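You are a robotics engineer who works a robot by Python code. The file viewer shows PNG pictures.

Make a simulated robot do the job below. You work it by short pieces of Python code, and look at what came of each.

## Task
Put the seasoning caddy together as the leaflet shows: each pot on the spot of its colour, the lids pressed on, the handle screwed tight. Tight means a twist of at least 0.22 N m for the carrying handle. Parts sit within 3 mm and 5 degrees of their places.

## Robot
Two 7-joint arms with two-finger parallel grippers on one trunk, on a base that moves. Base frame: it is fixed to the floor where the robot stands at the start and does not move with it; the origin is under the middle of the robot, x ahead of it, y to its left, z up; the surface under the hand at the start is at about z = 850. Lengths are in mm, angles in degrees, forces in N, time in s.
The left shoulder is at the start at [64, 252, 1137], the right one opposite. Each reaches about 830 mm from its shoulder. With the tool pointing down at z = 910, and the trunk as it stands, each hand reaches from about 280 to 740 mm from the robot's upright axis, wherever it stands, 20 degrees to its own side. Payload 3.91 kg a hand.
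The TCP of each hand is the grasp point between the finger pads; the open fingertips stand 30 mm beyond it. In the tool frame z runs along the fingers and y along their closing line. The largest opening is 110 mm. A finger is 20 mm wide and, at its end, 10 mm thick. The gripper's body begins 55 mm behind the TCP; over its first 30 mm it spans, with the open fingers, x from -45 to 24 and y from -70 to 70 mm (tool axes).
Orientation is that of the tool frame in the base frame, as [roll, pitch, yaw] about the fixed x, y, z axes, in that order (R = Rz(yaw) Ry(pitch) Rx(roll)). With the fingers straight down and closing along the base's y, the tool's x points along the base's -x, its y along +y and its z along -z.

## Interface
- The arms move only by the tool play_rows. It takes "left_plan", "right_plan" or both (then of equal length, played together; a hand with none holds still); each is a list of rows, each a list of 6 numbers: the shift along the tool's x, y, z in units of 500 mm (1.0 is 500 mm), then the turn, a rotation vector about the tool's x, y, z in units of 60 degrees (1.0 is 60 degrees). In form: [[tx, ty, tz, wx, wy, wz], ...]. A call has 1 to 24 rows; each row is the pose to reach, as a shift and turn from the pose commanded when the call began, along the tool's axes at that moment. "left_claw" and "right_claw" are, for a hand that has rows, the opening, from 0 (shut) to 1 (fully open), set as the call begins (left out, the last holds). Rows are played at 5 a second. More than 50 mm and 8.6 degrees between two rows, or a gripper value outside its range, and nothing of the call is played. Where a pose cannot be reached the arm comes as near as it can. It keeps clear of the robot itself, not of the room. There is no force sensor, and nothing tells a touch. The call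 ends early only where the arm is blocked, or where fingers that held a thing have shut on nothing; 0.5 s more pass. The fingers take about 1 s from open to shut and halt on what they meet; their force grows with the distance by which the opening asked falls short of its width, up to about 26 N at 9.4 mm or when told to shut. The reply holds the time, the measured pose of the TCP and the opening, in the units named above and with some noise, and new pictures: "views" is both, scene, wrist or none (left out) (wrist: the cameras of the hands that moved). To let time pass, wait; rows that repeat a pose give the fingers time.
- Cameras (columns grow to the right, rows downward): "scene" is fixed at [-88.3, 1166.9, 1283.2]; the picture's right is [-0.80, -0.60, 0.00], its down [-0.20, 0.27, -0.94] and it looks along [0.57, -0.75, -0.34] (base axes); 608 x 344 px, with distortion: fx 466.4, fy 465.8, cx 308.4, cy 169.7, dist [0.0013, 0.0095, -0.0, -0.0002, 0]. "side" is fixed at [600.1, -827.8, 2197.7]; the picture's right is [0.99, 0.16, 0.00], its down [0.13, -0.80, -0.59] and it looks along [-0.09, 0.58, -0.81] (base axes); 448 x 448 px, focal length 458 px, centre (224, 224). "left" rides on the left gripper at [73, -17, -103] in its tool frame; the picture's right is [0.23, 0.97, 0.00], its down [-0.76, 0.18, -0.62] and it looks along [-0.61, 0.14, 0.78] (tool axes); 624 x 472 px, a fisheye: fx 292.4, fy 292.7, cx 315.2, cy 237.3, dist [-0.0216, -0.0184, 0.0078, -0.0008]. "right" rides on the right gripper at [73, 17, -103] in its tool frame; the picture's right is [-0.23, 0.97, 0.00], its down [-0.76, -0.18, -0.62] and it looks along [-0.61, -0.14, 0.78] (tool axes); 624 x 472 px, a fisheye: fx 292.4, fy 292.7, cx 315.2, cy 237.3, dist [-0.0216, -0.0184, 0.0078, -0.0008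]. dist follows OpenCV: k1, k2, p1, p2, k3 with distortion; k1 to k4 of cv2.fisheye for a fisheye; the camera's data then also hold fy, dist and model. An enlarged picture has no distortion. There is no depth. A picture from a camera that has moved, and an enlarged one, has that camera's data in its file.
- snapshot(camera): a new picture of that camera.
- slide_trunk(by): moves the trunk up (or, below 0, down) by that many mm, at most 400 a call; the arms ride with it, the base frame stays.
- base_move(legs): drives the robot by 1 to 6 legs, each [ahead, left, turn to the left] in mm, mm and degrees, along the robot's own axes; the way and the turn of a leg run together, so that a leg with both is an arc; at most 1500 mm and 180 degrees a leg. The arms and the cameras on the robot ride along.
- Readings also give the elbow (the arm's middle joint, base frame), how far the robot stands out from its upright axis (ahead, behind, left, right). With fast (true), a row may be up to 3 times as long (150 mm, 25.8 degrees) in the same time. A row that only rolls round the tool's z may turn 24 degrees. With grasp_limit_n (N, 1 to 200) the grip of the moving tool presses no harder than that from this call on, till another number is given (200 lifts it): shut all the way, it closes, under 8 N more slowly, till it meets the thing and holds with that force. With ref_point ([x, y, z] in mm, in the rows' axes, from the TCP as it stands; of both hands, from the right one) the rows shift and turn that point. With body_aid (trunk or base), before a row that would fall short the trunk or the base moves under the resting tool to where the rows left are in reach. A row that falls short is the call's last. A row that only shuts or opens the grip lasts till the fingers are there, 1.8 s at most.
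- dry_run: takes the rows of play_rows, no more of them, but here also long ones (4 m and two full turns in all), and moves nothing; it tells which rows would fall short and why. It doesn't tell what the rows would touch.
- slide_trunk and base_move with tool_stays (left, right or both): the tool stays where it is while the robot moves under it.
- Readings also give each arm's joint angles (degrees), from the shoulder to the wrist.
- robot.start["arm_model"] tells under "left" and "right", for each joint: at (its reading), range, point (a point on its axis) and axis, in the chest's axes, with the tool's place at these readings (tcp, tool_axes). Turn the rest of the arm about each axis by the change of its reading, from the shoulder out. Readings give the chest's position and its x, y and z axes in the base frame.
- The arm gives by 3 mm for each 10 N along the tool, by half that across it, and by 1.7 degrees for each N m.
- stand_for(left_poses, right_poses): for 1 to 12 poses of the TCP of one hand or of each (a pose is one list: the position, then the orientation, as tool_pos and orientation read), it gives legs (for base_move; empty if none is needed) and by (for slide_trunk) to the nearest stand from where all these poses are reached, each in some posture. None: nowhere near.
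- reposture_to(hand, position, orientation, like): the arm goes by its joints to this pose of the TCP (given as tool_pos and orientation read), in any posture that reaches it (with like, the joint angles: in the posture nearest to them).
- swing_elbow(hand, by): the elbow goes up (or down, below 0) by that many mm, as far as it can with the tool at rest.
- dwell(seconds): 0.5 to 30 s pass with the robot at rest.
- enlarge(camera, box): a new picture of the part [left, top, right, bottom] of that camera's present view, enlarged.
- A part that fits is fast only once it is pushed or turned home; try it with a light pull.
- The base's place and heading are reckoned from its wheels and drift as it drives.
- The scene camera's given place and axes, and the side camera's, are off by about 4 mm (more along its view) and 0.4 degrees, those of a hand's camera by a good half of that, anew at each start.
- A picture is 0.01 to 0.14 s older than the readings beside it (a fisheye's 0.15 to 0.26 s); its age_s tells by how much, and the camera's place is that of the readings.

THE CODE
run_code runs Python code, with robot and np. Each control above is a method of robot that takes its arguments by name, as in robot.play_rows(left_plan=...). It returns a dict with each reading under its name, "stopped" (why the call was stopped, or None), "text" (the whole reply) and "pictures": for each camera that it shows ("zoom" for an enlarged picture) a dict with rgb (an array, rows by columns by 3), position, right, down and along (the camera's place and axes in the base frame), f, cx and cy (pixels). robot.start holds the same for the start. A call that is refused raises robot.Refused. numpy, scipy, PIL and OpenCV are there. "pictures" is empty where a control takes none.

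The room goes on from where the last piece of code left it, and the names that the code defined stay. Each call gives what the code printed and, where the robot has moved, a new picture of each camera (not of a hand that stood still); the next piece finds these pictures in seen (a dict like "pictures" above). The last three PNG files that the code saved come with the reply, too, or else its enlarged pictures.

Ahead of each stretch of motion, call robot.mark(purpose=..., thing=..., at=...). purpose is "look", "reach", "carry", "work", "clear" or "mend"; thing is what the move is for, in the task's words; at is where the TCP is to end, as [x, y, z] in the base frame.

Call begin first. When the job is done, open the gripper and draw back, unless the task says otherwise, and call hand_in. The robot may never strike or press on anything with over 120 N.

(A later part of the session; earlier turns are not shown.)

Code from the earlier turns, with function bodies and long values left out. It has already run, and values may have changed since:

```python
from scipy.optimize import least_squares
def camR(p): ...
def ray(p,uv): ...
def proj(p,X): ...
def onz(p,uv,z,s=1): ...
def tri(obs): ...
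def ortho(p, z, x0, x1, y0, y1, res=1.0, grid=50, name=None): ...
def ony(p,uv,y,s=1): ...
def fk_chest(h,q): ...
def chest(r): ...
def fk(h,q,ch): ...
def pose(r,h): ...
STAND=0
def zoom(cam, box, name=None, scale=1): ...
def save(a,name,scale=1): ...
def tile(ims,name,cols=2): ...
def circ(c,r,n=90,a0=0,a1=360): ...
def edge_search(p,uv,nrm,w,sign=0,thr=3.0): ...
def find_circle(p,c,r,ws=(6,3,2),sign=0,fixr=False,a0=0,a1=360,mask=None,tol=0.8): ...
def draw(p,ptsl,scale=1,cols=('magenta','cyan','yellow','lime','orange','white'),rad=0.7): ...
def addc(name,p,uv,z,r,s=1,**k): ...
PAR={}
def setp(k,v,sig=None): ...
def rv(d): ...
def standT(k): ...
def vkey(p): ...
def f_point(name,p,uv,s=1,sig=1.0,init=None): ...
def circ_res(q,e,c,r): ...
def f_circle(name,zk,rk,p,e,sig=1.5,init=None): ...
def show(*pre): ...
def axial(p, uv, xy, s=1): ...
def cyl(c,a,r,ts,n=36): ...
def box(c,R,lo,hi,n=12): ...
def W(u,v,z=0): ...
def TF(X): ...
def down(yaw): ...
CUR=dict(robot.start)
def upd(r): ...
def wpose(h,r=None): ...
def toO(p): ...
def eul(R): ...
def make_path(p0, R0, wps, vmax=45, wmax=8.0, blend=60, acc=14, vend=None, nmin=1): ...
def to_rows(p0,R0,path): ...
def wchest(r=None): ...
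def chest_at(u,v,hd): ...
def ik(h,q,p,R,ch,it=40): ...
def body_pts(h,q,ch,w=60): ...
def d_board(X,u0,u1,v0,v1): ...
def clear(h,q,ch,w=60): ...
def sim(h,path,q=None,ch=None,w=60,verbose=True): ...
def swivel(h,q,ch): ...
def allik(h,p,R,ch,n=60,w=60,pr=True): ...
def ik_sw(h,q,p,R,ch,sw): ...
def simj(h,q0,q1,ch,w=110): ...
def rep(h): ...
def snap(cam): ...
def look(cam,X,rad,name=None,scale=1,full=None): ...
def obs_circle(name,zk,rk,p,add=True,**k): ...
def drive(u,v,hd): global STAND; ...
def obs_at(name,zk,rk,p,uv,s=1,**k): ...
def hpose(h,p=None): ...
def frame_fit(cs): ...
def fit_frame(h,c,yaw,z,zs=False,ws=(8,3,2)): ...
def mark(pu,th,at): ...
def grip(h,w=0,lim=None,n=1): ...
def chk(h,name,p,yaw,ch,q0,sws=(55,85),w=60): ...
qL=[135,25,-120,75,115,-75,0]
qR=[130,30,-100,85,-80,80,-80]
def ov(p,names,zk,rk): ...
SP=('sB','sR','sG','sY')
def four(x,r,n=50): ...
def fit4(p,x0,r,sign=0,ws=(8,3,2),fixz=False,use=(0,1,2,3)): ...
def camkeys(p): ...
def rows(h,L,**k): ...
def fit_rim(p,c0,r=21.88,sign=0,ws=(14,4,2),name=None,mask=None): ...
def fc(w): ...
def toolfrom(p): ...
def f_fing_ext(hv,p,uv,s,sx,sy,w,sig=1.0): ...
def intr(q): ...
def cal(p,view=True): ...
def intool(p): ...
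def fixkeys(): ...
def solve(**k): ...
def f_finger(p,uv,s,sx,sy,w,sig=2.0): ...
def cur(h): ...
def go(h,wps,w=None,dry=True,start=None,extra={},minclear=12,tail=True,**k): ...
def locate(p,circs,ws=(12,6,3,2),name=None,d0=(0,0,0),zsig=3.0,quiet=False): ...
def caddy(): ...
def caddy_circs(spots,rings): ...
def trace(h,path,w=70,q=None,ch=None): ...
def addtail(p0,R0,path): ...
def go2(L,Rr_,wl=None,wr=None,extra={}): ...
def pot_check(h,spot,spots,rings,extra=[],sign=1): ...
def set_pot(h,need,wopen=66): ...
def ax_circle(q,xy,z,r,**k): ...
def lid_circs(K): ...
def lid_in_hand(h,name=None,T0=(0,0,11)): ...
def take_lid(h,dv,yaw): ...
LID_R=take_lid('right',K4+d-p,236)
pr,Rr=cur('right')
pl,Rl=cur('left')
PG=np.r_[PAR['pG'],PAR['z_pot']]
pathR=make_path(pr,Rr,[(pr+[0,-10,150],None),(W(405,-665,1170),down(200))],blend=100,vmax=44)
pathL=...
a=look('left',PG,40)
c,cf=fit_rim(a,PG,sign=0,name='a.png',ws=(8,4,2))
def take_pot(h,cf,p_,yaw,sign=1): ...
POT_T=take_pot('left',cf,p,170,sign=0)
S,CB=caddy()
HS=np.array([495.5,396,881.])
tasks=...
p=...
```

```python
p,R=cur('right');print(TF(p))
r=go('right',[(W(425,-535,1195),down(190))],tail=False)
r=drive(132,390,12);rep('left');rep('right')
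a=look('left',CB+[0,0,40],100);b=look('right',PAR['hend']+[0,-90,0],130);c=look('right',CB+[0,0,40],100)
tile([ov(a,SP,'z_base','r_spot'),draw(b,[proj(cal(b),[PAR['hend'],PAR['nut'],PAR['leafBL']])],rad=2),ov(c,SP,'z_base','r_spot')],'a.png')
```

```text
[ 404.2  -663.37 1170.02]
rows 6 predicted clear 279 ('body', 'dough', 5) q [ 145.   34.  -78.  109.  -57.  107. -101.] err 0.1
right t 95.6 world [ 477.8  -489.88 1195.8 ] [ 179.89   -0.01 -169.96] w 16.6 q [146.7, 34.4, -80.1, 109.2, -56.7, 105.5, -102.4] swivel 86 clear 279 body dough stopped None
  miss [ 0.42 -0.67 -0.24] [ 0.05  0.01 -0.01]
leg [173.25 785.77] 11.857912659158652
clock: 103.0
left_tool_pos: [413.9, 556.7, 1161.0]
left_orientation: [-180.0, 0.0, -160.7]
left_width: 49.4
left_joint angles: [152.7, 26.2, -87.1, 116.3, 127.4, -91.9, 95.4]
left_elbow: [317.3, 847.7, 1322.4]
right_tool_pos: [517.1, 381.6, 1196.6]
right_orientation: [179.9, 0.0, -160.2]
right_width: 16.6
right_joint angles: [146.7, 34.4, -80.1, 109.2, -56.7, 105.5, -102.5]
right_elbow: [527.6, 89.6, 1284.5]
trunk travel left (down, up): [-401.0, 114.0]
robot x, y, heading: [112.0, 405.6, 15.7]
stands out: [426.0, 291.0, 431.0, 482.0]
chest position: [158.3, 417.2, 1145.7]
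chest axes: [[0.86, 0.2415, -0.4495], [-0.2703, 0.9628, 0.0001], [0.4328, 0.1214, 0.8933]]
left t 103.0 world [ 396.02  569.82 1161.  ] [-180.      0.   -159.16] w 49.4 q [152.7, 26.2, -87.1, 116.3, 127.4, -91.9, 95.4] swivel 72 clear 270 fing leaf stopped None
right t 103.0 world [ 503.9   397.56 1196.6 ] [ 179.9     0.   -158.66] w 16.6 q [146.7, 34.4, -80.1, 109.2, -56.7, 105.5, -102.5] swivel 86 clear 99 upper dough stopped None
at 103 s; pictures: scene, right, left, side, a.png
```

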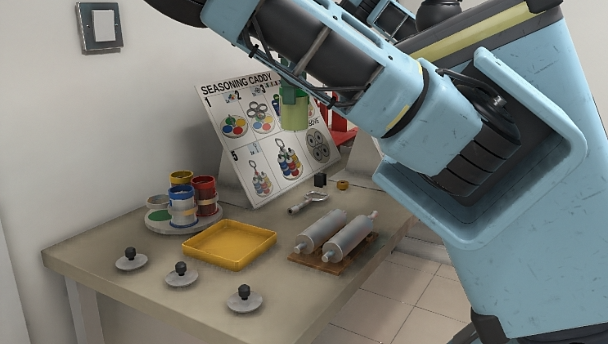

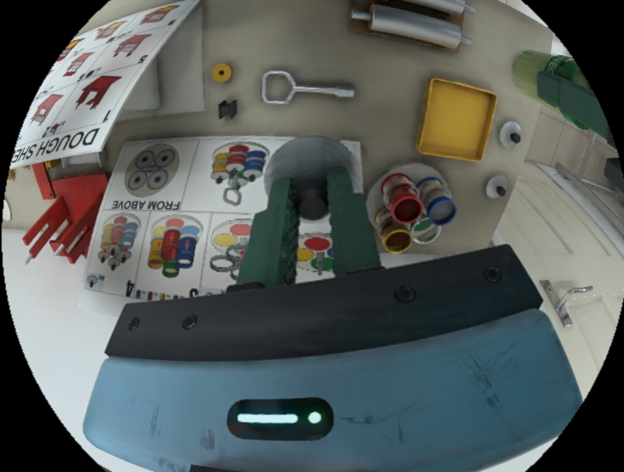

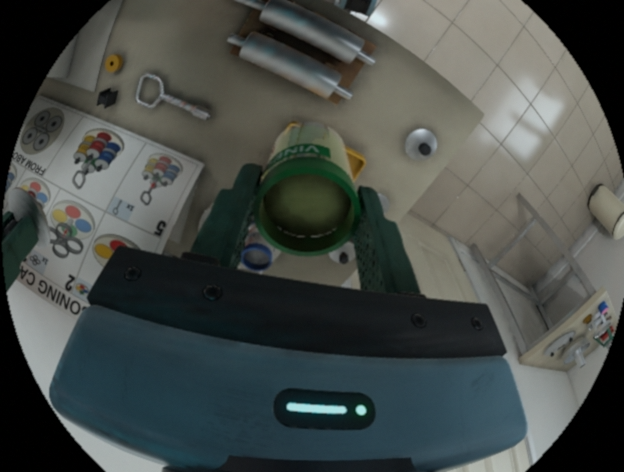

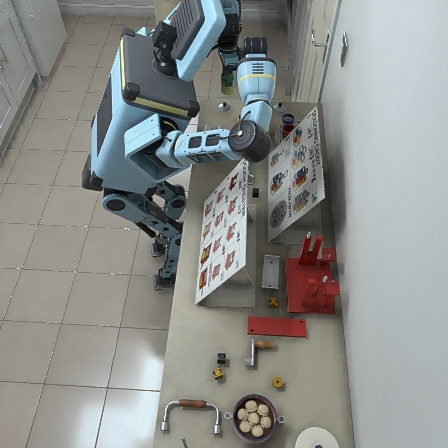

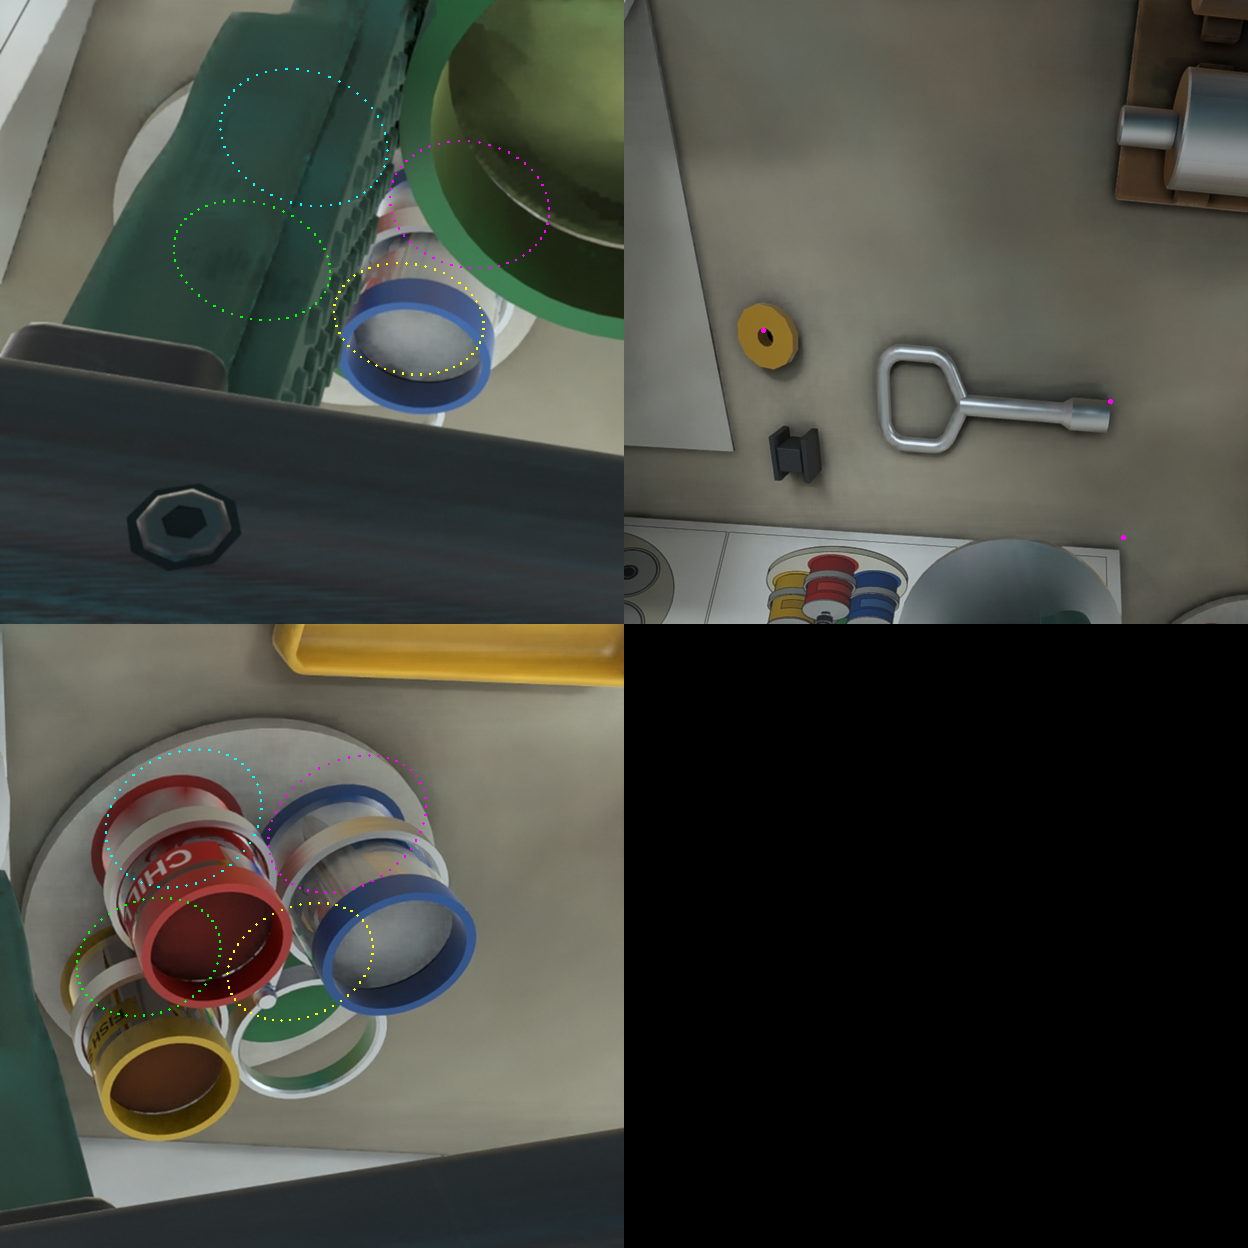

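```python
f_point('nut',b,(141,338),sig=1.5);f_point('leafBL',b,(495,549),sig=1.5);f_point('stud',c,(268,378))
solve(show=False)
setp('z_top',[PAR['z_base'][0]+72])
for n in 'RYB': setp('t'+n,PAR['s'+n])
s=look('scene',CB+[0,0,50],110)
es=[obs_circle('t'+n,'z_top','r_in',s,ws=(4,2,2),sign=0 if n=='B' else 1) for n in 'RYB']
ec=[obs_circle('t'+n,'z_top','r_in',c,ws=(5,2,2),sign=0 if n=='B' else 1) for n in 'RYB']
ea=obs_at('tB','z_top','r_in',a,(417,360),ws=(4,2,2))
solve(show=False)
k=look('left',PAR['k1'],40);d=locate(k,lid_circs(PAR['k1']),zsig=0.1);f_point('k1',k,proj(cal(k,False),PAR['k1']+d)[0])
solve();show('stand_4','t','z_','sR','sY','sB','sG','k1','cam_l','cam_r')
print('robot at',TF(standT(STAND)[0]@np.r_[CUR['robot x, y, heading'][:2],0]+standT(STAND)[1]),CUR['robot x, y, heading'][2]+PAR['stand_4'][5]-5.8)
tile([draw(s,es),draw(c,ec)],'a.png')
ch=wchest()
for h,p,yw in tasks: chk(h,str(TF(p).round()),p,yw,ch,qL if h=='left' else qR,(72,))
```

```text
tR scene d [-0.54  0.22] r 21.89 117
tY scene d [-0.49 -0.22] r 21.91 117
tB scene d [-1.08  0.37] r 21.91 102
tR right d [-0.03 -0.33] r 21.88 120
tY right d [-0.01 -0.84] r 21.88 120
tB right d [-0.47 -0.17] r 21.92 108
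tB left [628.98 628.03 933.87] r 21.89 102
left shift [ 0.65  0.77 -0.77] [84, 62, 13]
big residuals [('k2:left', 1.5), ('k4:side', 1.9), ('leafBL:scene', 1.2)]
cam_left [ 3.39 -0.1  -1.4  -0.08  0.18  0.15] +- [0.28 0.42 1.28 0.12 0.09 0.06]
cam_right [ 0.43  0.42  2.2  -0.05  0.09  0.02] +- [0.33 0.48 1.42 0.13 0.09 0.07]
z_base [861.88] +- [1.15]
z_pot [920.79] +- [1.1]
sB [627.19 628.67] +- [1.23 1.18]
sR [633.79 566.58] +- [1.22 1.12]
sG [689.29 635.33] +- [1.31 1.24]
sY [695.88 573.21] +- [1.3  1.17]
k1 [346.25 741.46 881.2 ] +- [1.18 1.3  1.2 ]
z_ring [859.62] +- [0.9]
stand_4 [-20.76  -4.11  -0.17  -0.01   0.01   2.84] +- [1.3  1.69 0.46 0.05 0.05 0.13]
z_top [933.69] +- [1.11]
tR [633.83 566.34] +- [1.21 1.13]
tY [696.02 572.52] +- [1.3  1.18]
tB [626.72 628.6 ] +- [1.24 1.19]
robot at [131.11 390.09  -0.17] 12.737976806555306
l [750. 562. 940.] [ 123   -1 -107   44  106  -83   75] e0 sw72 c45 body
l [ 750.  562. 1030.] [ 130   -2 -104   40  110  -91   73] e0 sw72 c45 body
l [ 750.  500. 1005.] [ 127  -11 -104   33  109  -90  -36] e0 sw72 c27 body
l [419. 703. 892.] [ 137   57 -125  137   84  -70   39] e0 sw72 c307 body
l [533. 344. 881.] [ 123  -11 -107   88   97  -72   -6] e0 sw72 c36 fing
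r [687. 562. 972.] [ 127   -5 -104   55  -73   84 -110] e0 sw72 c62 upper
r [ 719.  531. 1060.] [ 134   -3 -102   48  -69   92 -118] e0 sw72 c55 body
at 103 s; pictures: a.png
```

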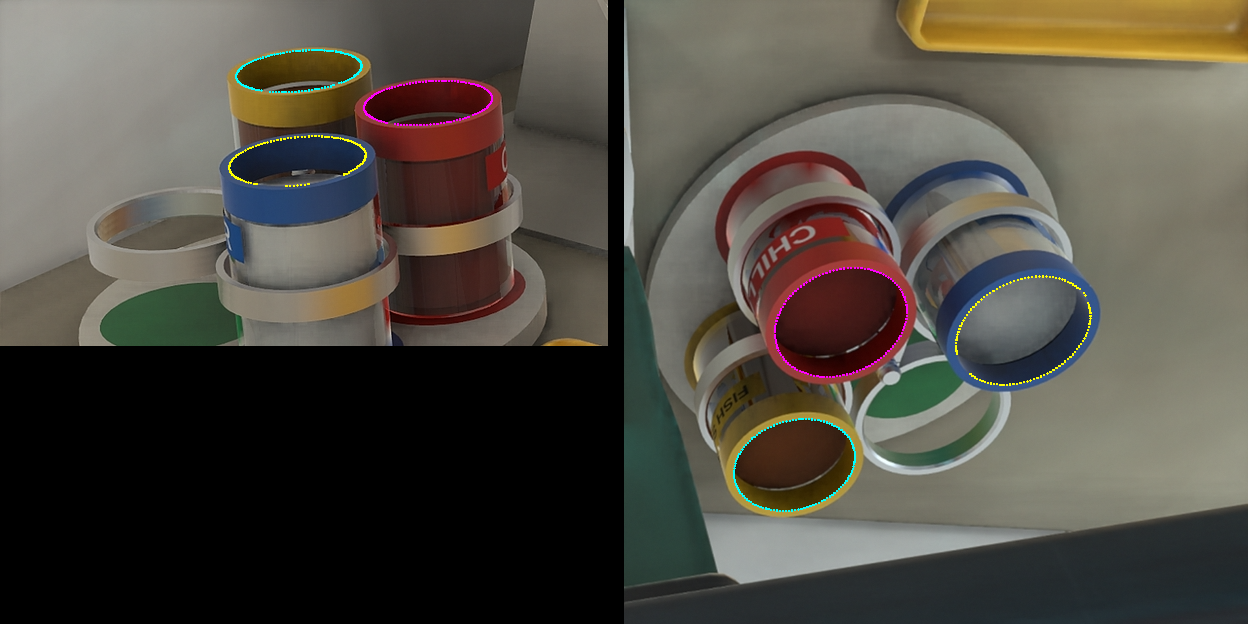

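```python
S,CB=caddy();ZT=PAR['z_top'][0]
Rt=down(231);tg=S['sG']+[-0.2,-0.2,72]-Rt@POT_T
mark('carry','green pot',tg)
r=go('left',[(W(620,575,1075),None),(tg+[0,0,100],Rt),(tg+[0,0,43],None)],blend=(90,26),vmax=38,acc=11,vend=7)
def tops(ns): return [(np.r_[PAR['t'+n],ZT],21.89,1 if n in 'RY' else 0) for n in ns]
def fit_rim(p,c0,r=21.88,sign=0,ws=(9,4,2),name=None,mask=None):
    q=cal(p,False);c,rr,e=find_circle(q,c0,r,sign=sign,ws=ws,mask=mask)
    s=least_squares(lambda x:circ_res(q,e,x,r),c,loss='cauchy',f_scale=0.4)
    print(p['cam'],'rim at z0',c,'r %.2f'%rr,'| free z',s.x,len(e))
    if name: draw(p,[e],2).save(name)
    return c,s.x
need=pot_check('left','sG',[],['sG'],extra=tops('RYB'),sign=0)
```

```text
rows 16 predicted clear 45 ('body', 'wall', 15) q [ 126.   -1. -105.   44.  108.  -86.   75.] err 0.0
left t 106.5 world [687.2  635.08 983.97] [ 180.     -0.11 -128.96] w 49.4 q [125.8, -0.3, -104.0, 44.2, 106.5, -86.9, 75.3] swivel 74 clear 47 body wall stopped None
  miss [-1.84 -0.41 -0.25] [-0.09  0.07  0.13]
left shift [-1.2   0.76 -0.63] [26, 44, 97, 85, 88]
left rim at z0 [686.92 634.23 976.01] r 21.84 | free z [686.97 634.36 975.79] 116
in tool [-0.48 -0.08  6.93] tilt [-0. -0.]
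need [  1.21   1.86 -42.54] | by readings [  2.11   0.58 -42.53]
at 107 s; pictures: scene, left, side, a.png, b.png
```

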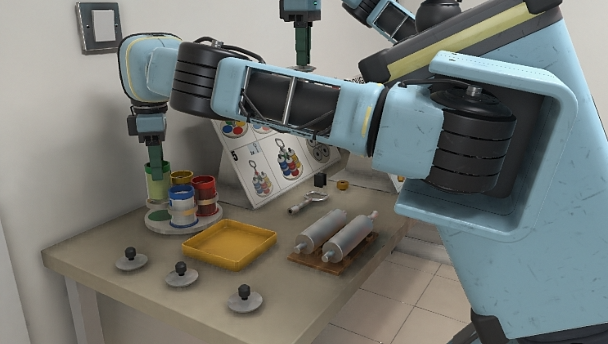

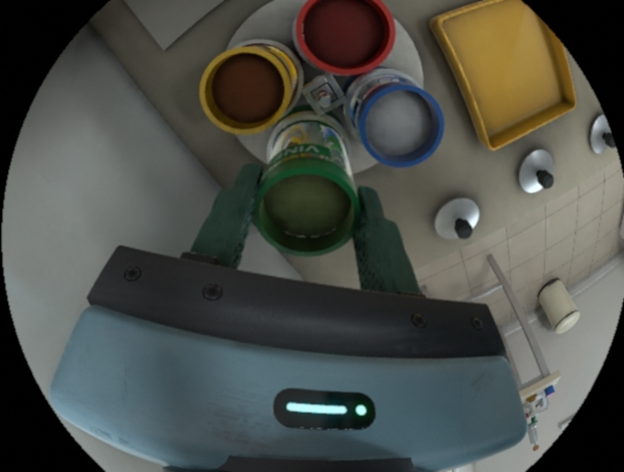

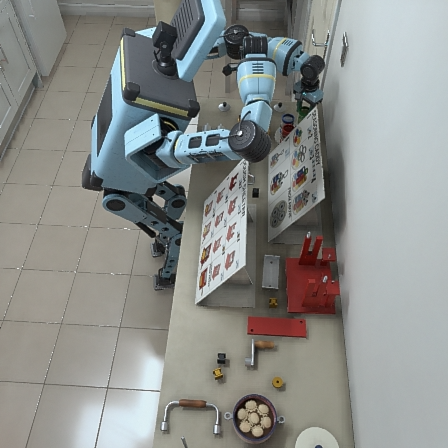

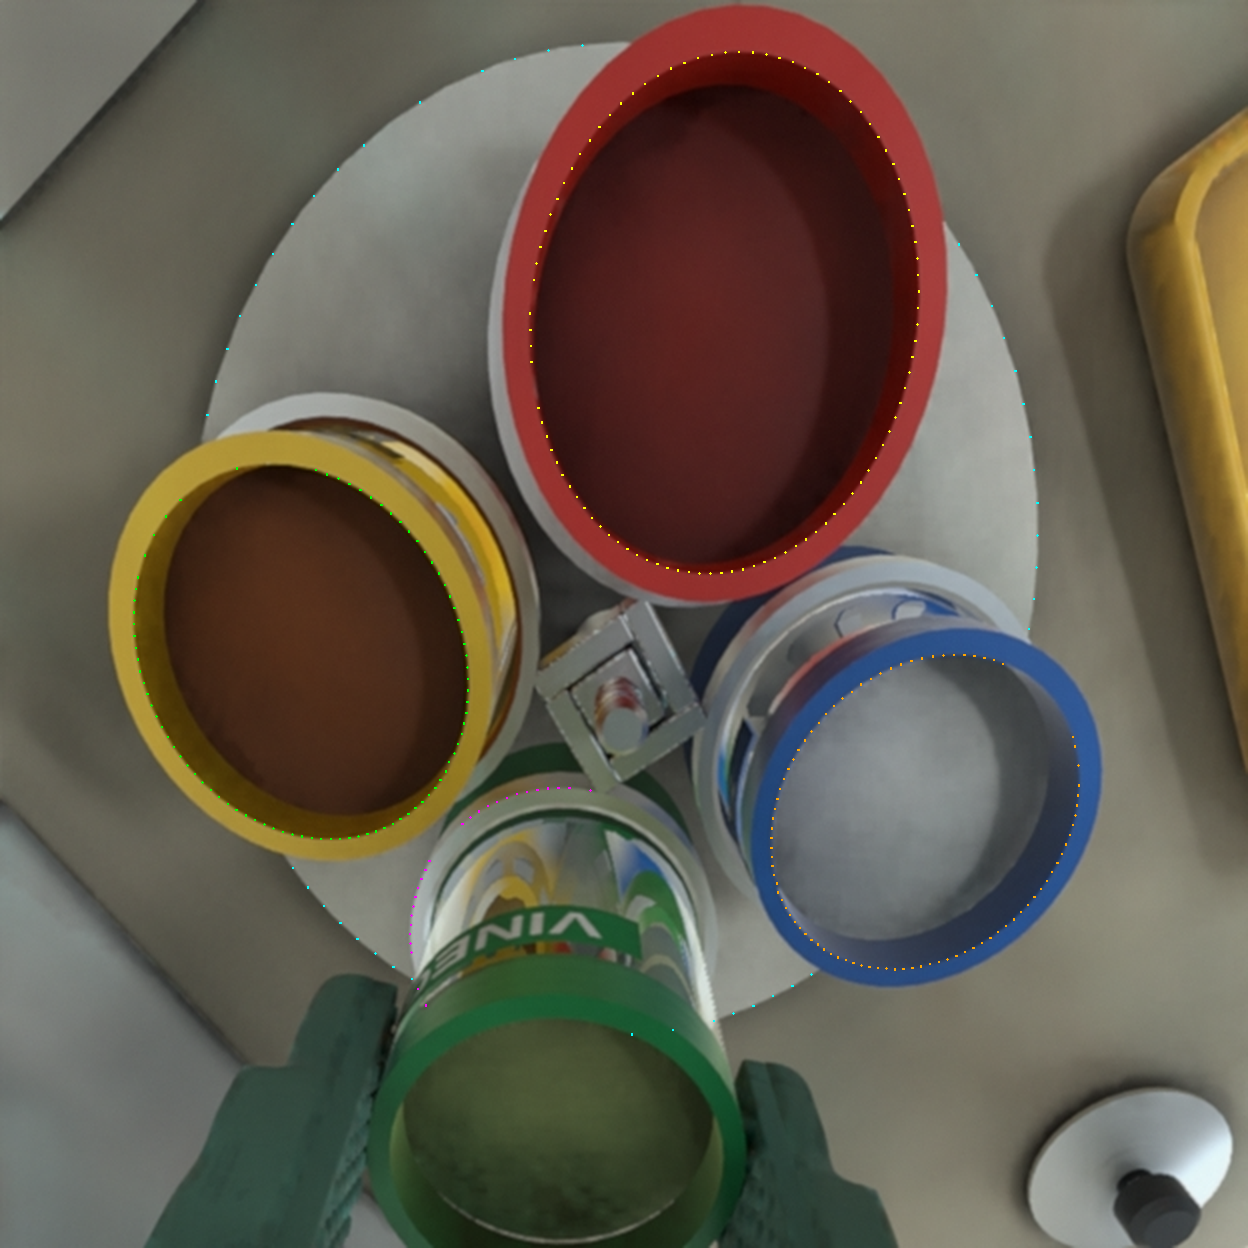

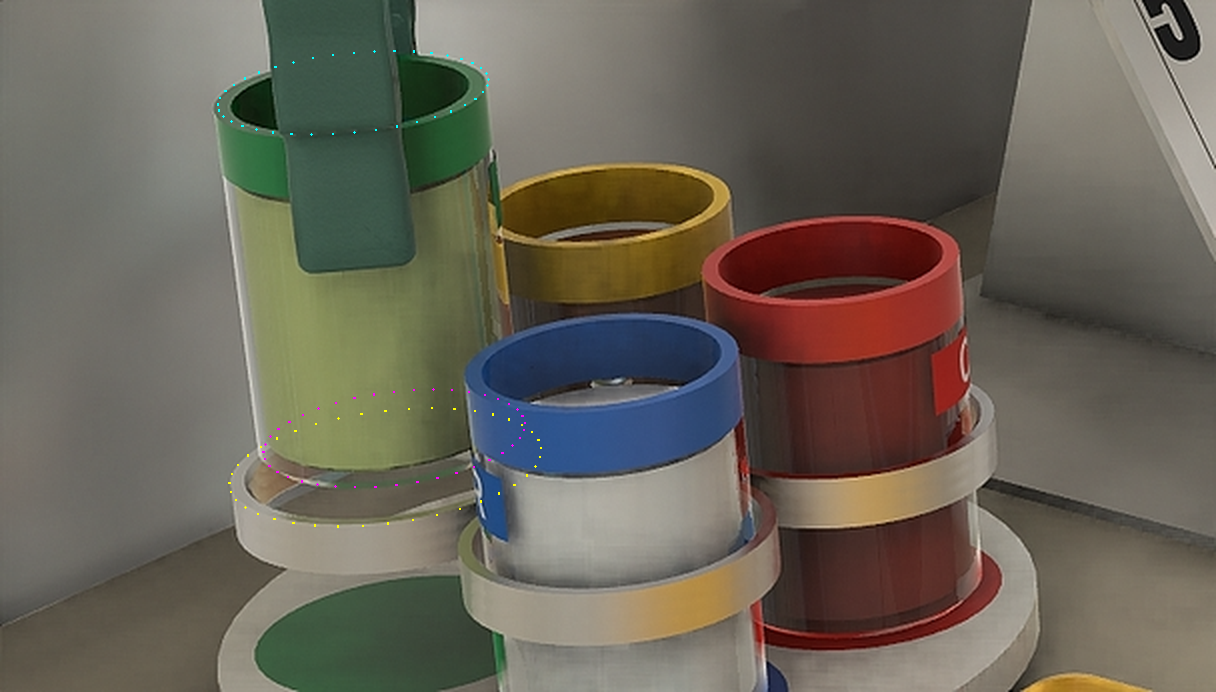

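```python
set_pot('left',np.array([0.8,1.2,-41.8]))
p,R=cur('left');K=PAR['k3'].copy();mark('reach','lid for the yellow pot',K+[0,0,11])
r=go('left',[(p+[0,0,50],down(231)),(p+[-10,15,62],None),(K+[0,0,85],down(165)),(K+[0,0,42],None)],blend=(8,10,36),vmax=42,vend=10)
setp('tG',PAR['sG']);s=look('scene',CB+[0,0,50],110);c=look('right',CB+[0,0,60],80)
es=[obs_circle('t'+n,'z_top','r_in',s,ws=(4,2,2),sign=0 if n in 'BG' else 1,add=n=='G') for n in 'RYBG']
ec=[obs_circle('t'+n,'z_top','r_in',c,ws=(5,2,2),sign=0 if n in 'BG' else 1) for n in 'RYBG']
solve(show=False);show('t','sG');tile([draw(s,es),draw(c,ec)],'b.png')
def locate(p,circs,ws=(12,6,3,2),name=None,d0=(0,0,0),zsig=3.0,quiet=False):
    q=cal(p,False);d=np.array(d0,float)
    for w in ws:
        es=[]
        for c,r,sign in circs:
            N=int(np.clip(r*5,24,130))
            c=np.array(c)+d;uv=proj(q,circ(c,r,N));tg=proj(q,circ(c,r,N,0.1,360.1))-uv;out=proj(q,circ(c,r+0.1,N))-uv
            n=np.c_[tg[:,1],-tg[:,0]];n/=np.linalg.norm(n,axis=1,keepdims=True);n*=np.sign((n*out).sum(1))[:,None]
            e,ok=edge_search(p,uv,n,w,sign,thr=4);es.append(e[ok])
        f=lambda x:np.concatenate([circ_res(q,e,np.array(c)+x,r) for e,(c,r,_) in zip(es,circs) if len(e)>1]+[np.full(16,0.1*(x[2]-d0[2])/zsig)])
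        s=least_squares(f,d,loss='soft_l1',f_scale=0.5);s=least_squares(f,s.x,loss='cauchy',f_scale=max(0.6,w/5));d=s.x
    ins=[e[np.abs(circ_res(q,e,np.array(c)+d,r))<0.8] if len(e)>1 else e for e,(c,r,_) in zip(es,circs)]
    if not quiet: print(p['cam'],'shift',d,[len(e) for e in ins])
    if name: draw(p,[e for e in ins if len(e)],1).save(name)
    return d
a=look('left',K-[0,0,15],40);d=locate(a,lid_circs(K),ws=(16,8,3,2),name='a.png');p,R=hpose('left',a);print(K+d,K+d-p)
```

```text
rows 6 predicted clear 46 ('body', 'wall', 5) q [ 122.   -0. -105.   45.  105.  -83.   76.] err 0.0
left t 108.1 world [688.83 636.45 940.97] [-179.9    -0.01 -128.96] w 49.4 q [122.4, -0.5, -106.5, 44.2, 106.0, -82.7, 75.3] swivel 73 clear 44 body wall stopped None
  miss [ 1.15  0.13 -0.72] [-0.02 -0.1  -0.02]
left t 108.7 world [688.73 636.35 941.07] [-179.9    -0.11 -129.06] w 66.6 q [122.4, -0.4, -106.5, 44.4, 106.0, -82.7, 75.4] swivel 73 clear 45 body wall stopped None
rows 15 predicted clear 45 ('body', 'wall', 1) q [ 124.   32. -106.   81.   98.  -79.   14.] err 0.0
left t 111.9 world [586.79 777.97 924.07] [-179.89   -0.01  165.14] w 66.6 q [124.0, 31.9, -105.8, 80.9, 98.2, -79.2, 14.1] swivel 77 clear 137 body wall stopped None
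  miss [1.09 0.83 0.61] [-0.09  0.01  0.26]
tR scene d [-0.17 -0.05] r 21.91 119
tY scene d [-0.26  0.07] r 21.88 64
tB scene d [-0.12 -0.02] r 21.93 111
tG scene d [-0.53 -0.55] r 21.86 60
tR right d [-0.03  0.96] r 21.90 120
tY right d [-0.06  0.96] r 21.89 120
tB right d [-0.02  0.93] r 21.93 117
tG right d [-0.4  0.4] r 21.91 115
sG [689.26 635.31] +- [1.31 1.24]
tR [633.81 566.34] +- [1.21 1.13]
tY [695.96 572.51] +- [1.28 1.18]
tB [626.72 628.55] +- [1.23 1.19]
tG [688.9  634.69] +- [1.31 1.24]
left shift [ 1.38  1.37 -2.53] [116, 32, 13]
[587.28 778.12 878.46] [ -0.02   1.2  -44.63]
at 112 s; pictures: scene, left, side, b.png, a.png
```

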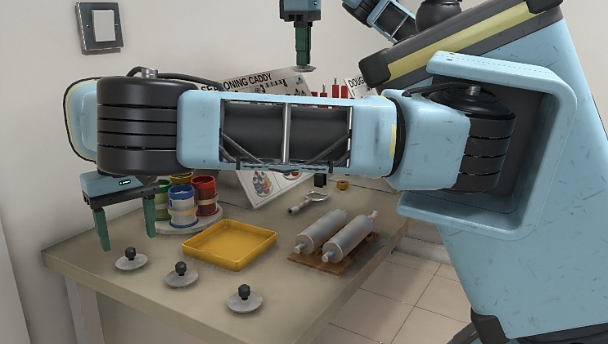

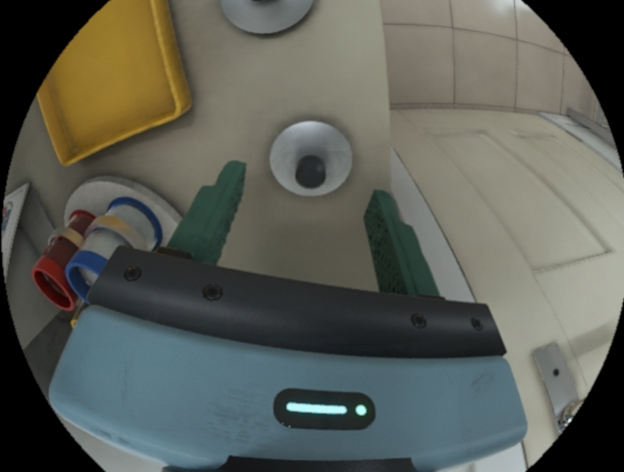

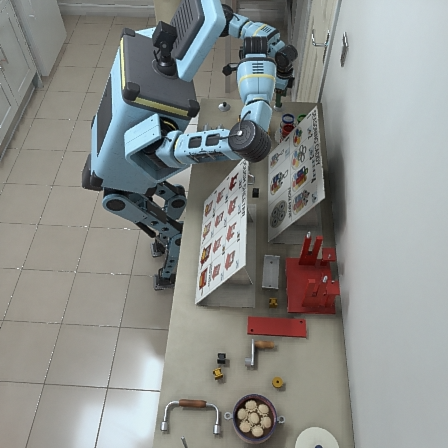

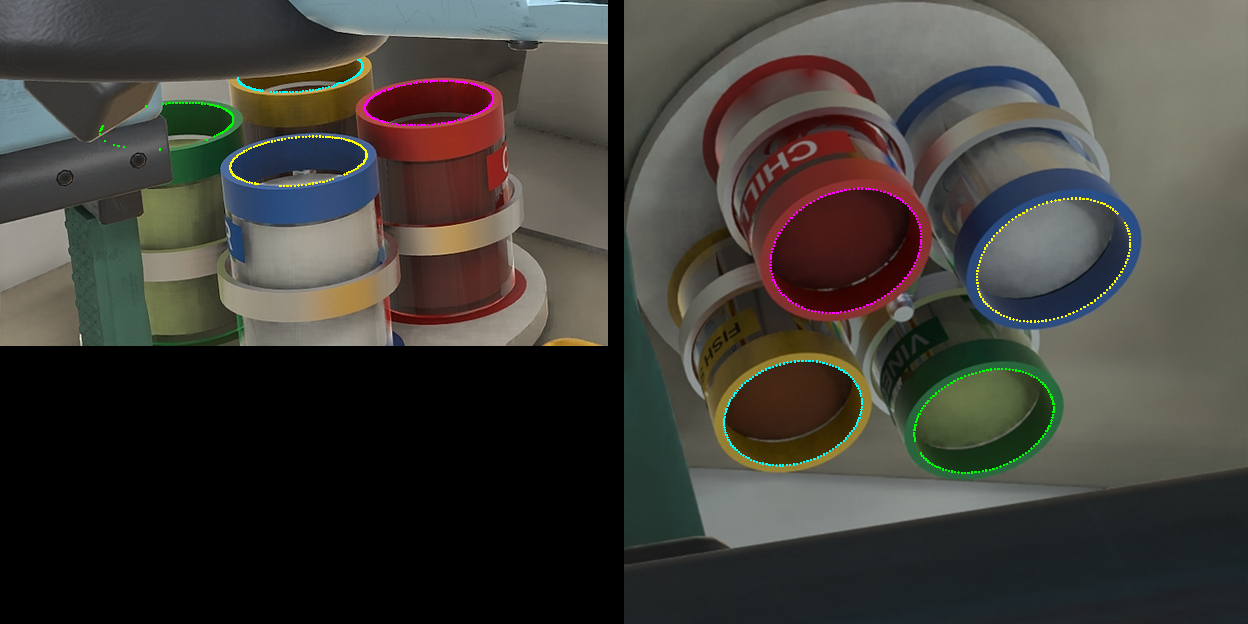

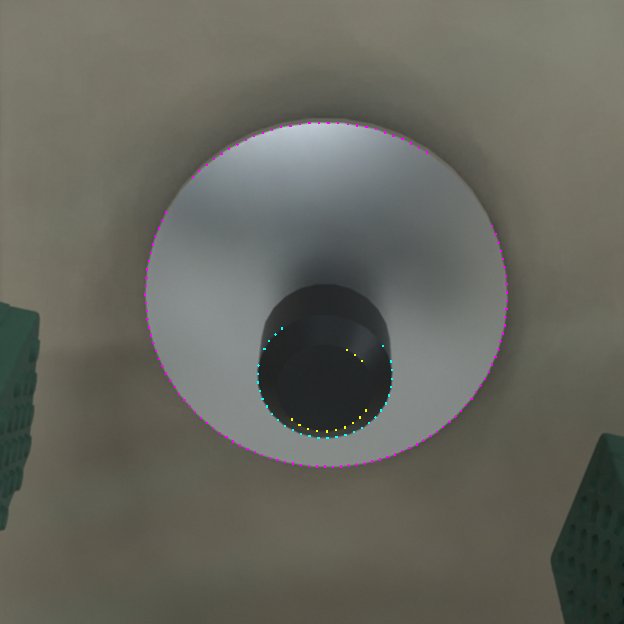

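```python
def along_ray(a,X,z): o=cal(a,False)['position'];return o+(X-o)*(z-o[2])/(X[2]-o[2])
Kx=along_ray(a,K+d,879.7);print(Kx-p)
def take_lid(h,dv,yaw,w=None):
    p0,R0=cur(h);go(h,[(p0+dv+[0,0,12.0],down(yaw))],acc=10,tail=False,w=w);grip(h,0);assert 14<CUR[h+'_width']<19.5
    T=lid_in_hand(h,'c.png');print('tcp',cur(h)[0]);return T
LID_T=take_lid('left',Kx-p,165,w=44)
ZT=PAR['z_top'][0]
def lid_target(n,yaw,T): return np.r_[PAR['t'+n],ZT+27]-down(yaw)@T
tg=lid_target('Y',125,LID_T);mark('carry','lid for the yellow pot',tg);p,R=cur('left')
r=go('left',[(p+[0,0,105],None),(tg+[0,0,38],down(125)),(tg+[0,0,11],None)],blend=(75,20),vmax=40,vend=7)
def lid_check(h,n,opens,extra=[]):
    a=look(h,CB+[0,0,70],75);d=locate(a,tops(opens)+[(np.r_[PAR['t'+n],ZT],24.9,0)]+extra,ws=(10,6,3,2),name='a.png');p,R=hpose(h,a)
    T=lid_in_hand(h,T0=LID_T if h=='left' else LID_R);Kw=p+R@T-d;need=np.r_[PAR['t'+n],ZT+27]-Kw;print('need',need,'tilt',np.degrees(R[:2,2]))
    s=look('scene',np.r_[PAR['t'+n],ZT+10],60)
    draw(s,[proj(cal(s),circ(Kw-[0,0,25],26.5,50)),proj(cal(s),circ(np.r_[PAR['t'+n],ZT],24.9,50))],2).save('b.png')
    return need,Kw,s
need,Kw,s=lid_check('left','Y','RBG')
c=look('right',np.r_[PAR['tY'],ZT+5],50);draw(c,[proj(cal(c),circ(Kw-[0,0,25],26.5,50)),proj(cal(c),circ(np.r_[PAR['tY'],ZT],24.9,50))],2).save('c.png')
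```

```text
[ -0.65   1.24 -43.39]
rows 4 predicted clear 138 ('body', 'wall', 0) q [ 121.   32. -107.   80.   96.  -76.   14.] err 0.0
left t 113.2 world [586.33 778.47 892.25] [-179.79   -0.01  164.82] w 44.6 q [120.8, 31.6, -106.2, 80.1, 96.0, -76.7, 13.5] swivel 77 clear 137 body wall stopped None
  miss [-0.18 -0.25  0.2 ] [-0.11  0.05 -0.15]
left t 113.9 world [586.34 778.27 892.35] [-179.79   -0.01  164.72] w 16.8 q [120.8, 31.6, -106.2, 80.1, 96.0, -76.7, 13.5] swivel 77 clear 137 body wall stopped None
left shift [ 0.04  0.18 -0.9 ] [77, 10, 10]
knob top in tool [ 0.01  0.19 11.9 ]
tcp [586.27 778.08 892.43]
rows 14 predicted clear 26 ('body', 'leaf', 11) q [123. -10. -99.  35. 102. -89. -29.] err 0.0
left t 116.9 world [694.01 572.94 982.46] [-179.98   -0.3   125.12] w 16.8 q [122.8, -10.1, -98.1, 34.8, 100.9, -90.0, -29.0] swivel 79 clear 25 body leaf stopped None
  miss [-1.11 -0.26 -1.15] [0.19 0.16 0.25]
left shift [ 0.87 -0.57 -0.45] [86, 86, 83, 20]
left shift [0.01 0.07 0.05] [62, 11, 4]
knob top in tool [ 0.06  0.24 11.85]
need [  1.3    0.41 -10.32] tilt [-0.14  0.14]
at 117 s; pictures: scene, left, side, a.png, b.png, c.png
```

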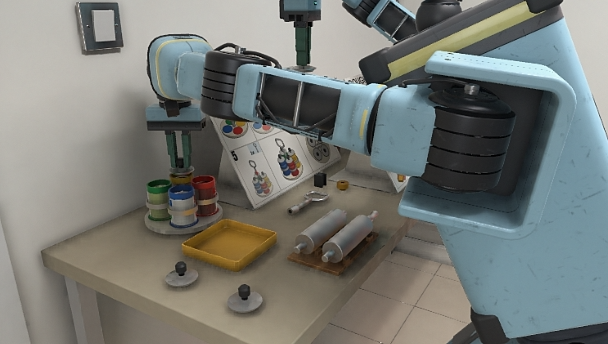

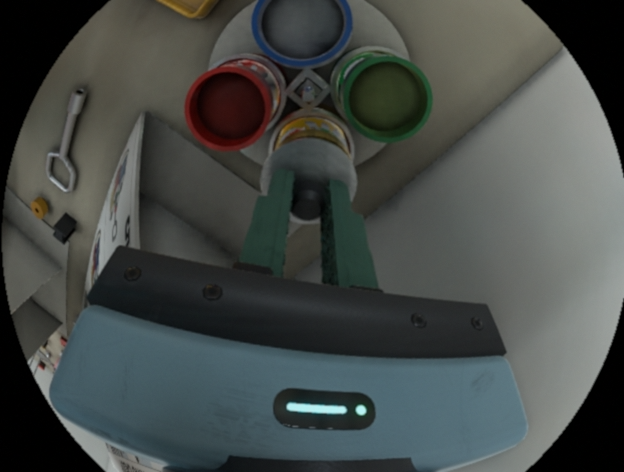

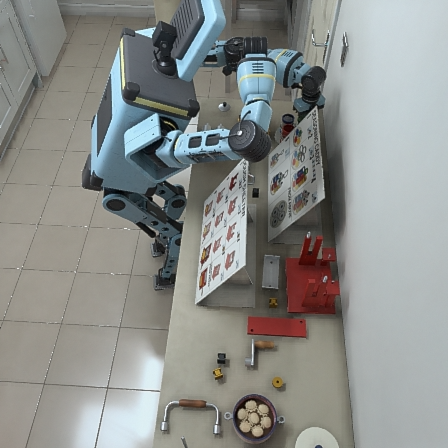

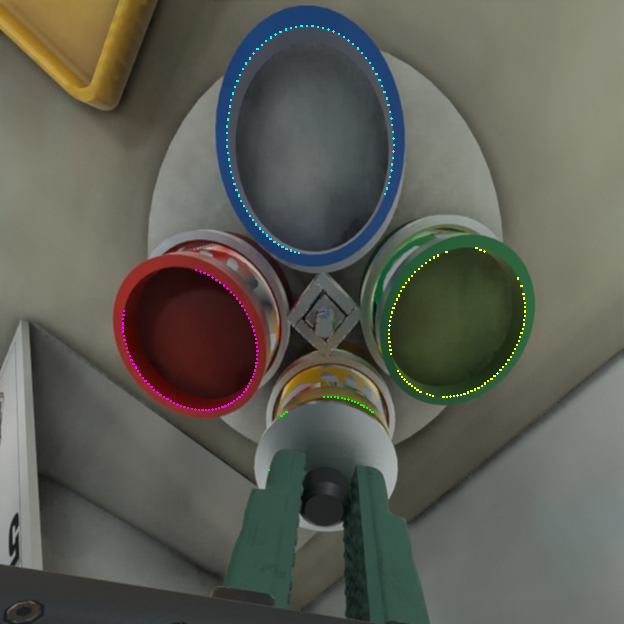

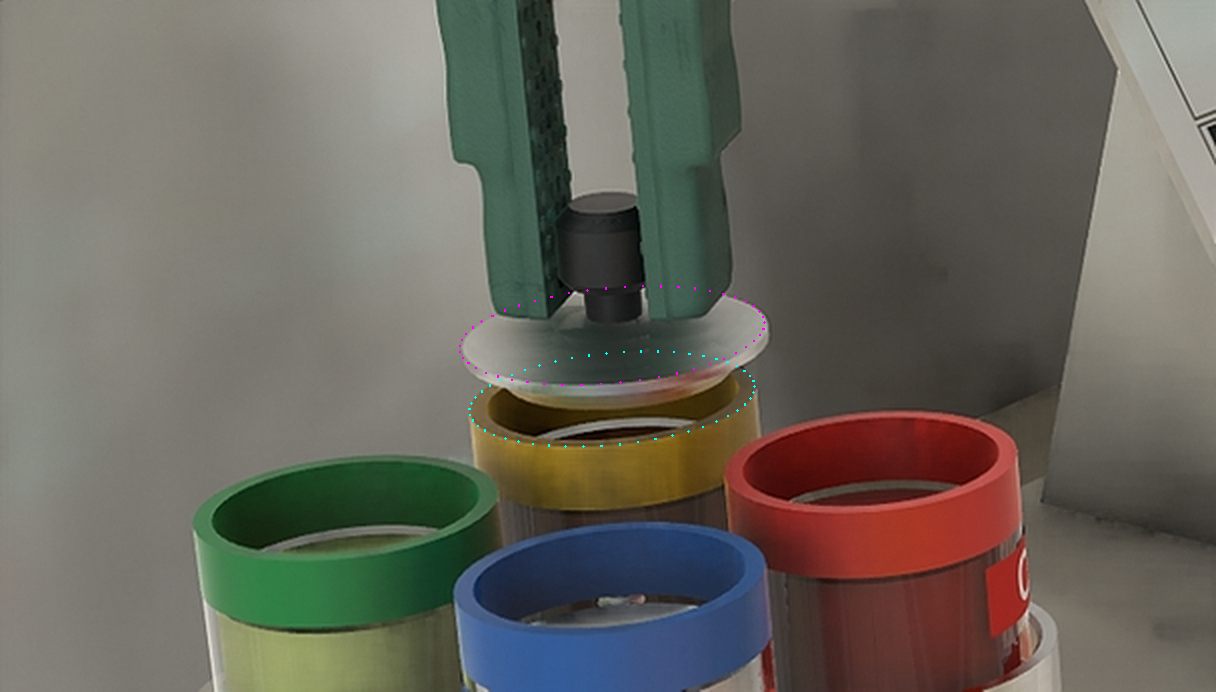

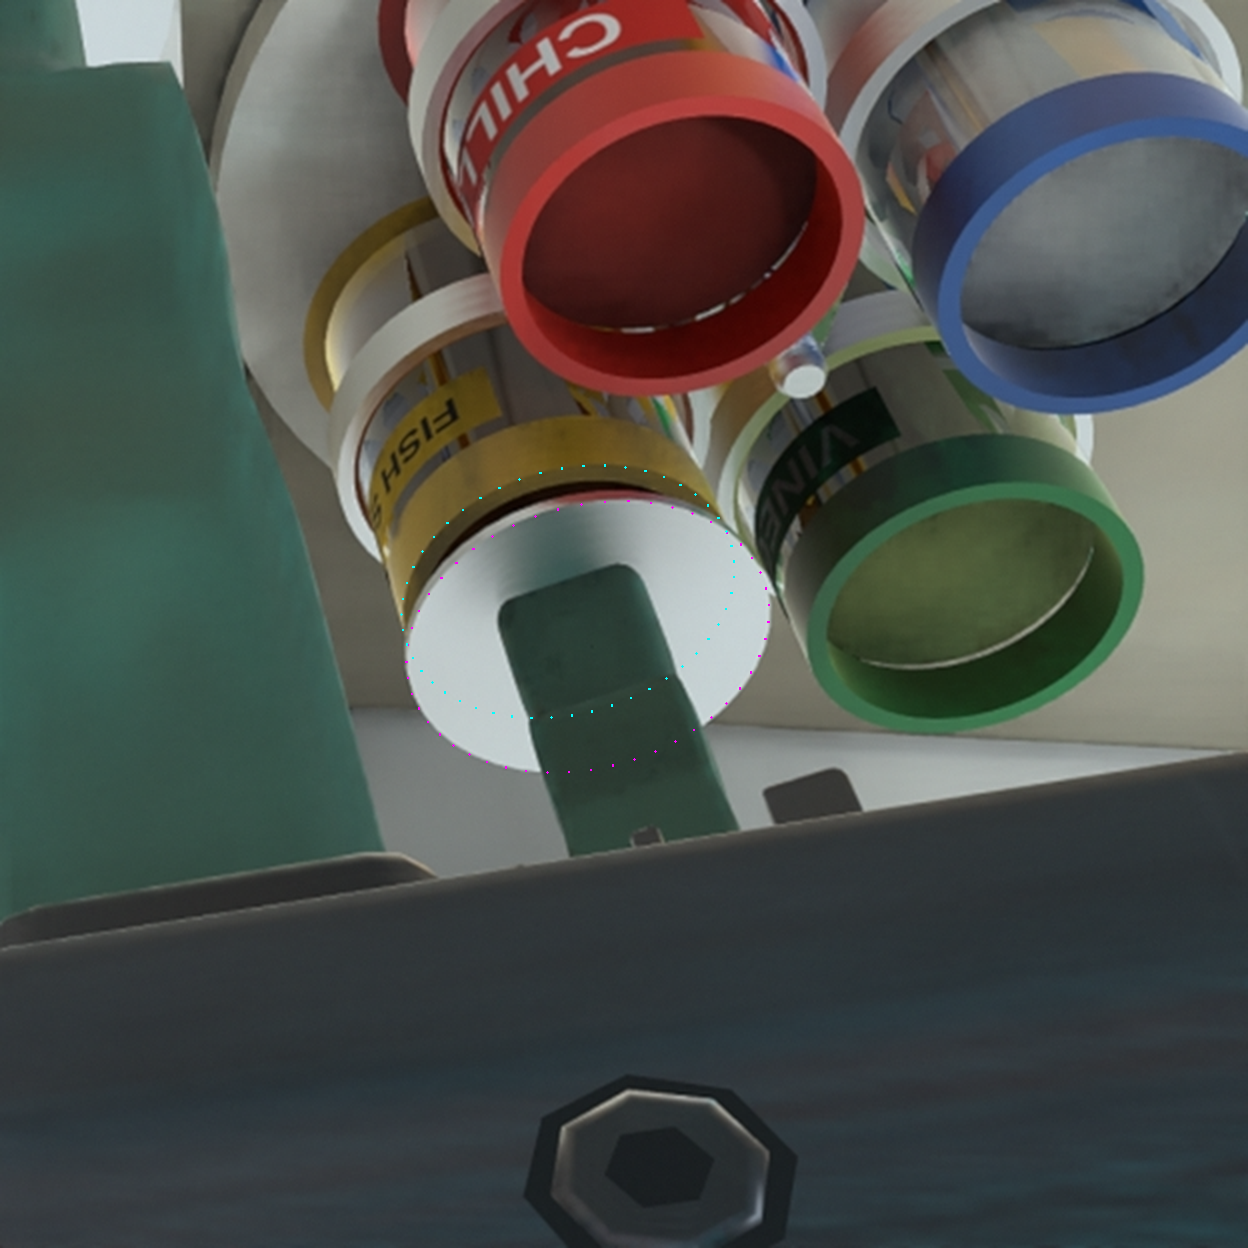

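```python
def wrows(h,L,**k):
    p,R=cur(h);return rows(h,[R.T@np.array(l,float) for l in L],**k)
def press_lid(h,n,need,over=7.5):
    p,R=cur(h);mark('work','press the lid on',p+need);x,y,z=need
    wrows(h,[(x,y,-1.5),(x,y,z+6),(x,y,z+3),(x,y,z),(x,y,z-over/2),(x,y,z-over)])
    print('moved',cur(h)[0]-p,'commanded',z-over)
def lid_view(n,name,dz=0):
    s=look('scene',np.r_[PAR['t'+n],ZT-10],60)
    I=draw(s,[proj(cal(s),circ(np.r_[PAR['t'+n],ZT+2+dz],26.5,40)),proj(cal(s),circ(np.r_[PAR['t'+n],ZT+27+dz],6.3,12)),proj(cal(s),circ(np.r_[PAR['t'+n],ZT-12+dz],24.9,20,55,230))],2)
    u,v=proj(cal(s),np.r_[PAR['t'+n],ZT])[0]*2;I=I.crop((int(u-300),0,int(u+300),692))
    if name: I.save(name)
    return s,I
press_lid('left','Y',need)
s1,I1=lid_view('Y','a.png');T=lid_in_hand('left',T0=LID_T)
```

```text
left t 118.3 world [695.39 573.31 972.46] [179.92   0.   125.12] w 16.8 q [121.6, -10.2, -98.0, 34.2, 100.0, -89.1, -29.4] swivel 80 clear 29 body leaf stopped None
moved [ 0.72  1.21 -9.9 ] commanded -17.824892427587315
left shift [-0.02 -0.1  -0.04] [71, 15, 12]
knob top in tool [-0.06  0.12 11.94]
at 118 s; pictures: scene, left, side, a.png
```

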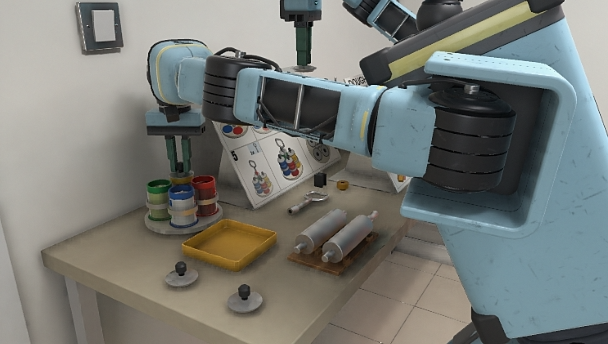

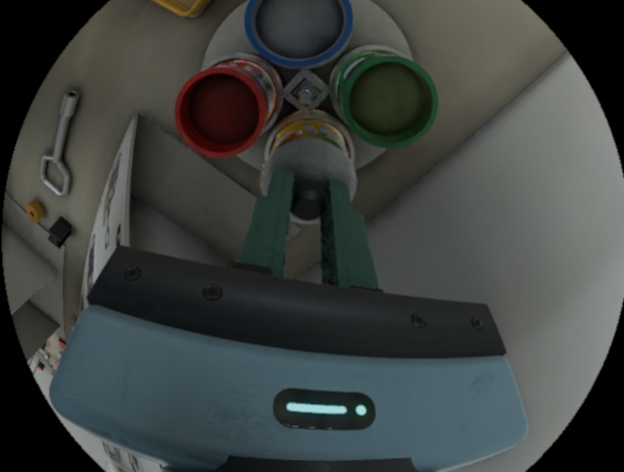

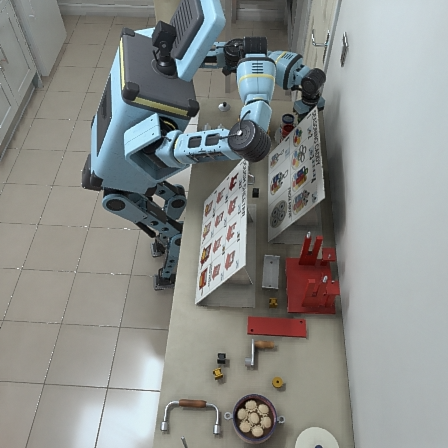

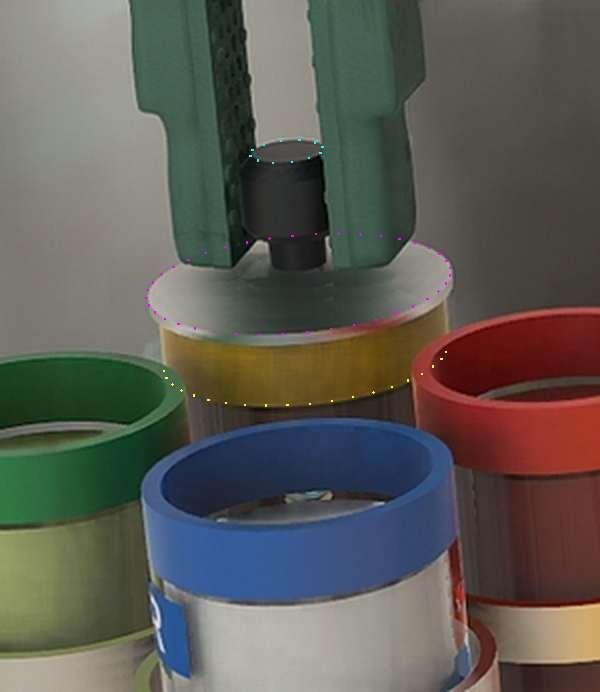

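```python
def pull(h,n,over=7.5,up=3.5):
    mark('work','light pull to check the lid',cur(h)[0]+[0,0,3]);p=cur(h)[0]
    wrows(h,[(0,0,over*0.7),(0,0,over+up*0.7),(0,0,over+up)]);print('rose',cur(h)[0]-p)
    return lid_view(n,None)
s2,I2=pull('left','Y');tile([I1,I2],'a.png')
```

```text
left t 119.3 world [696.03 572.64 975.96] [-179.88   -0.4   125.12] w 16.8 q [122.0, -10.2, -97.7, 34.5, 99.9, -89.7, -29.2] swivel 80 clear 27 body leaf stopped None
rose [ 1.12 -1.06  3.71]
at 119 s; pictures: scene, side, a.png
```

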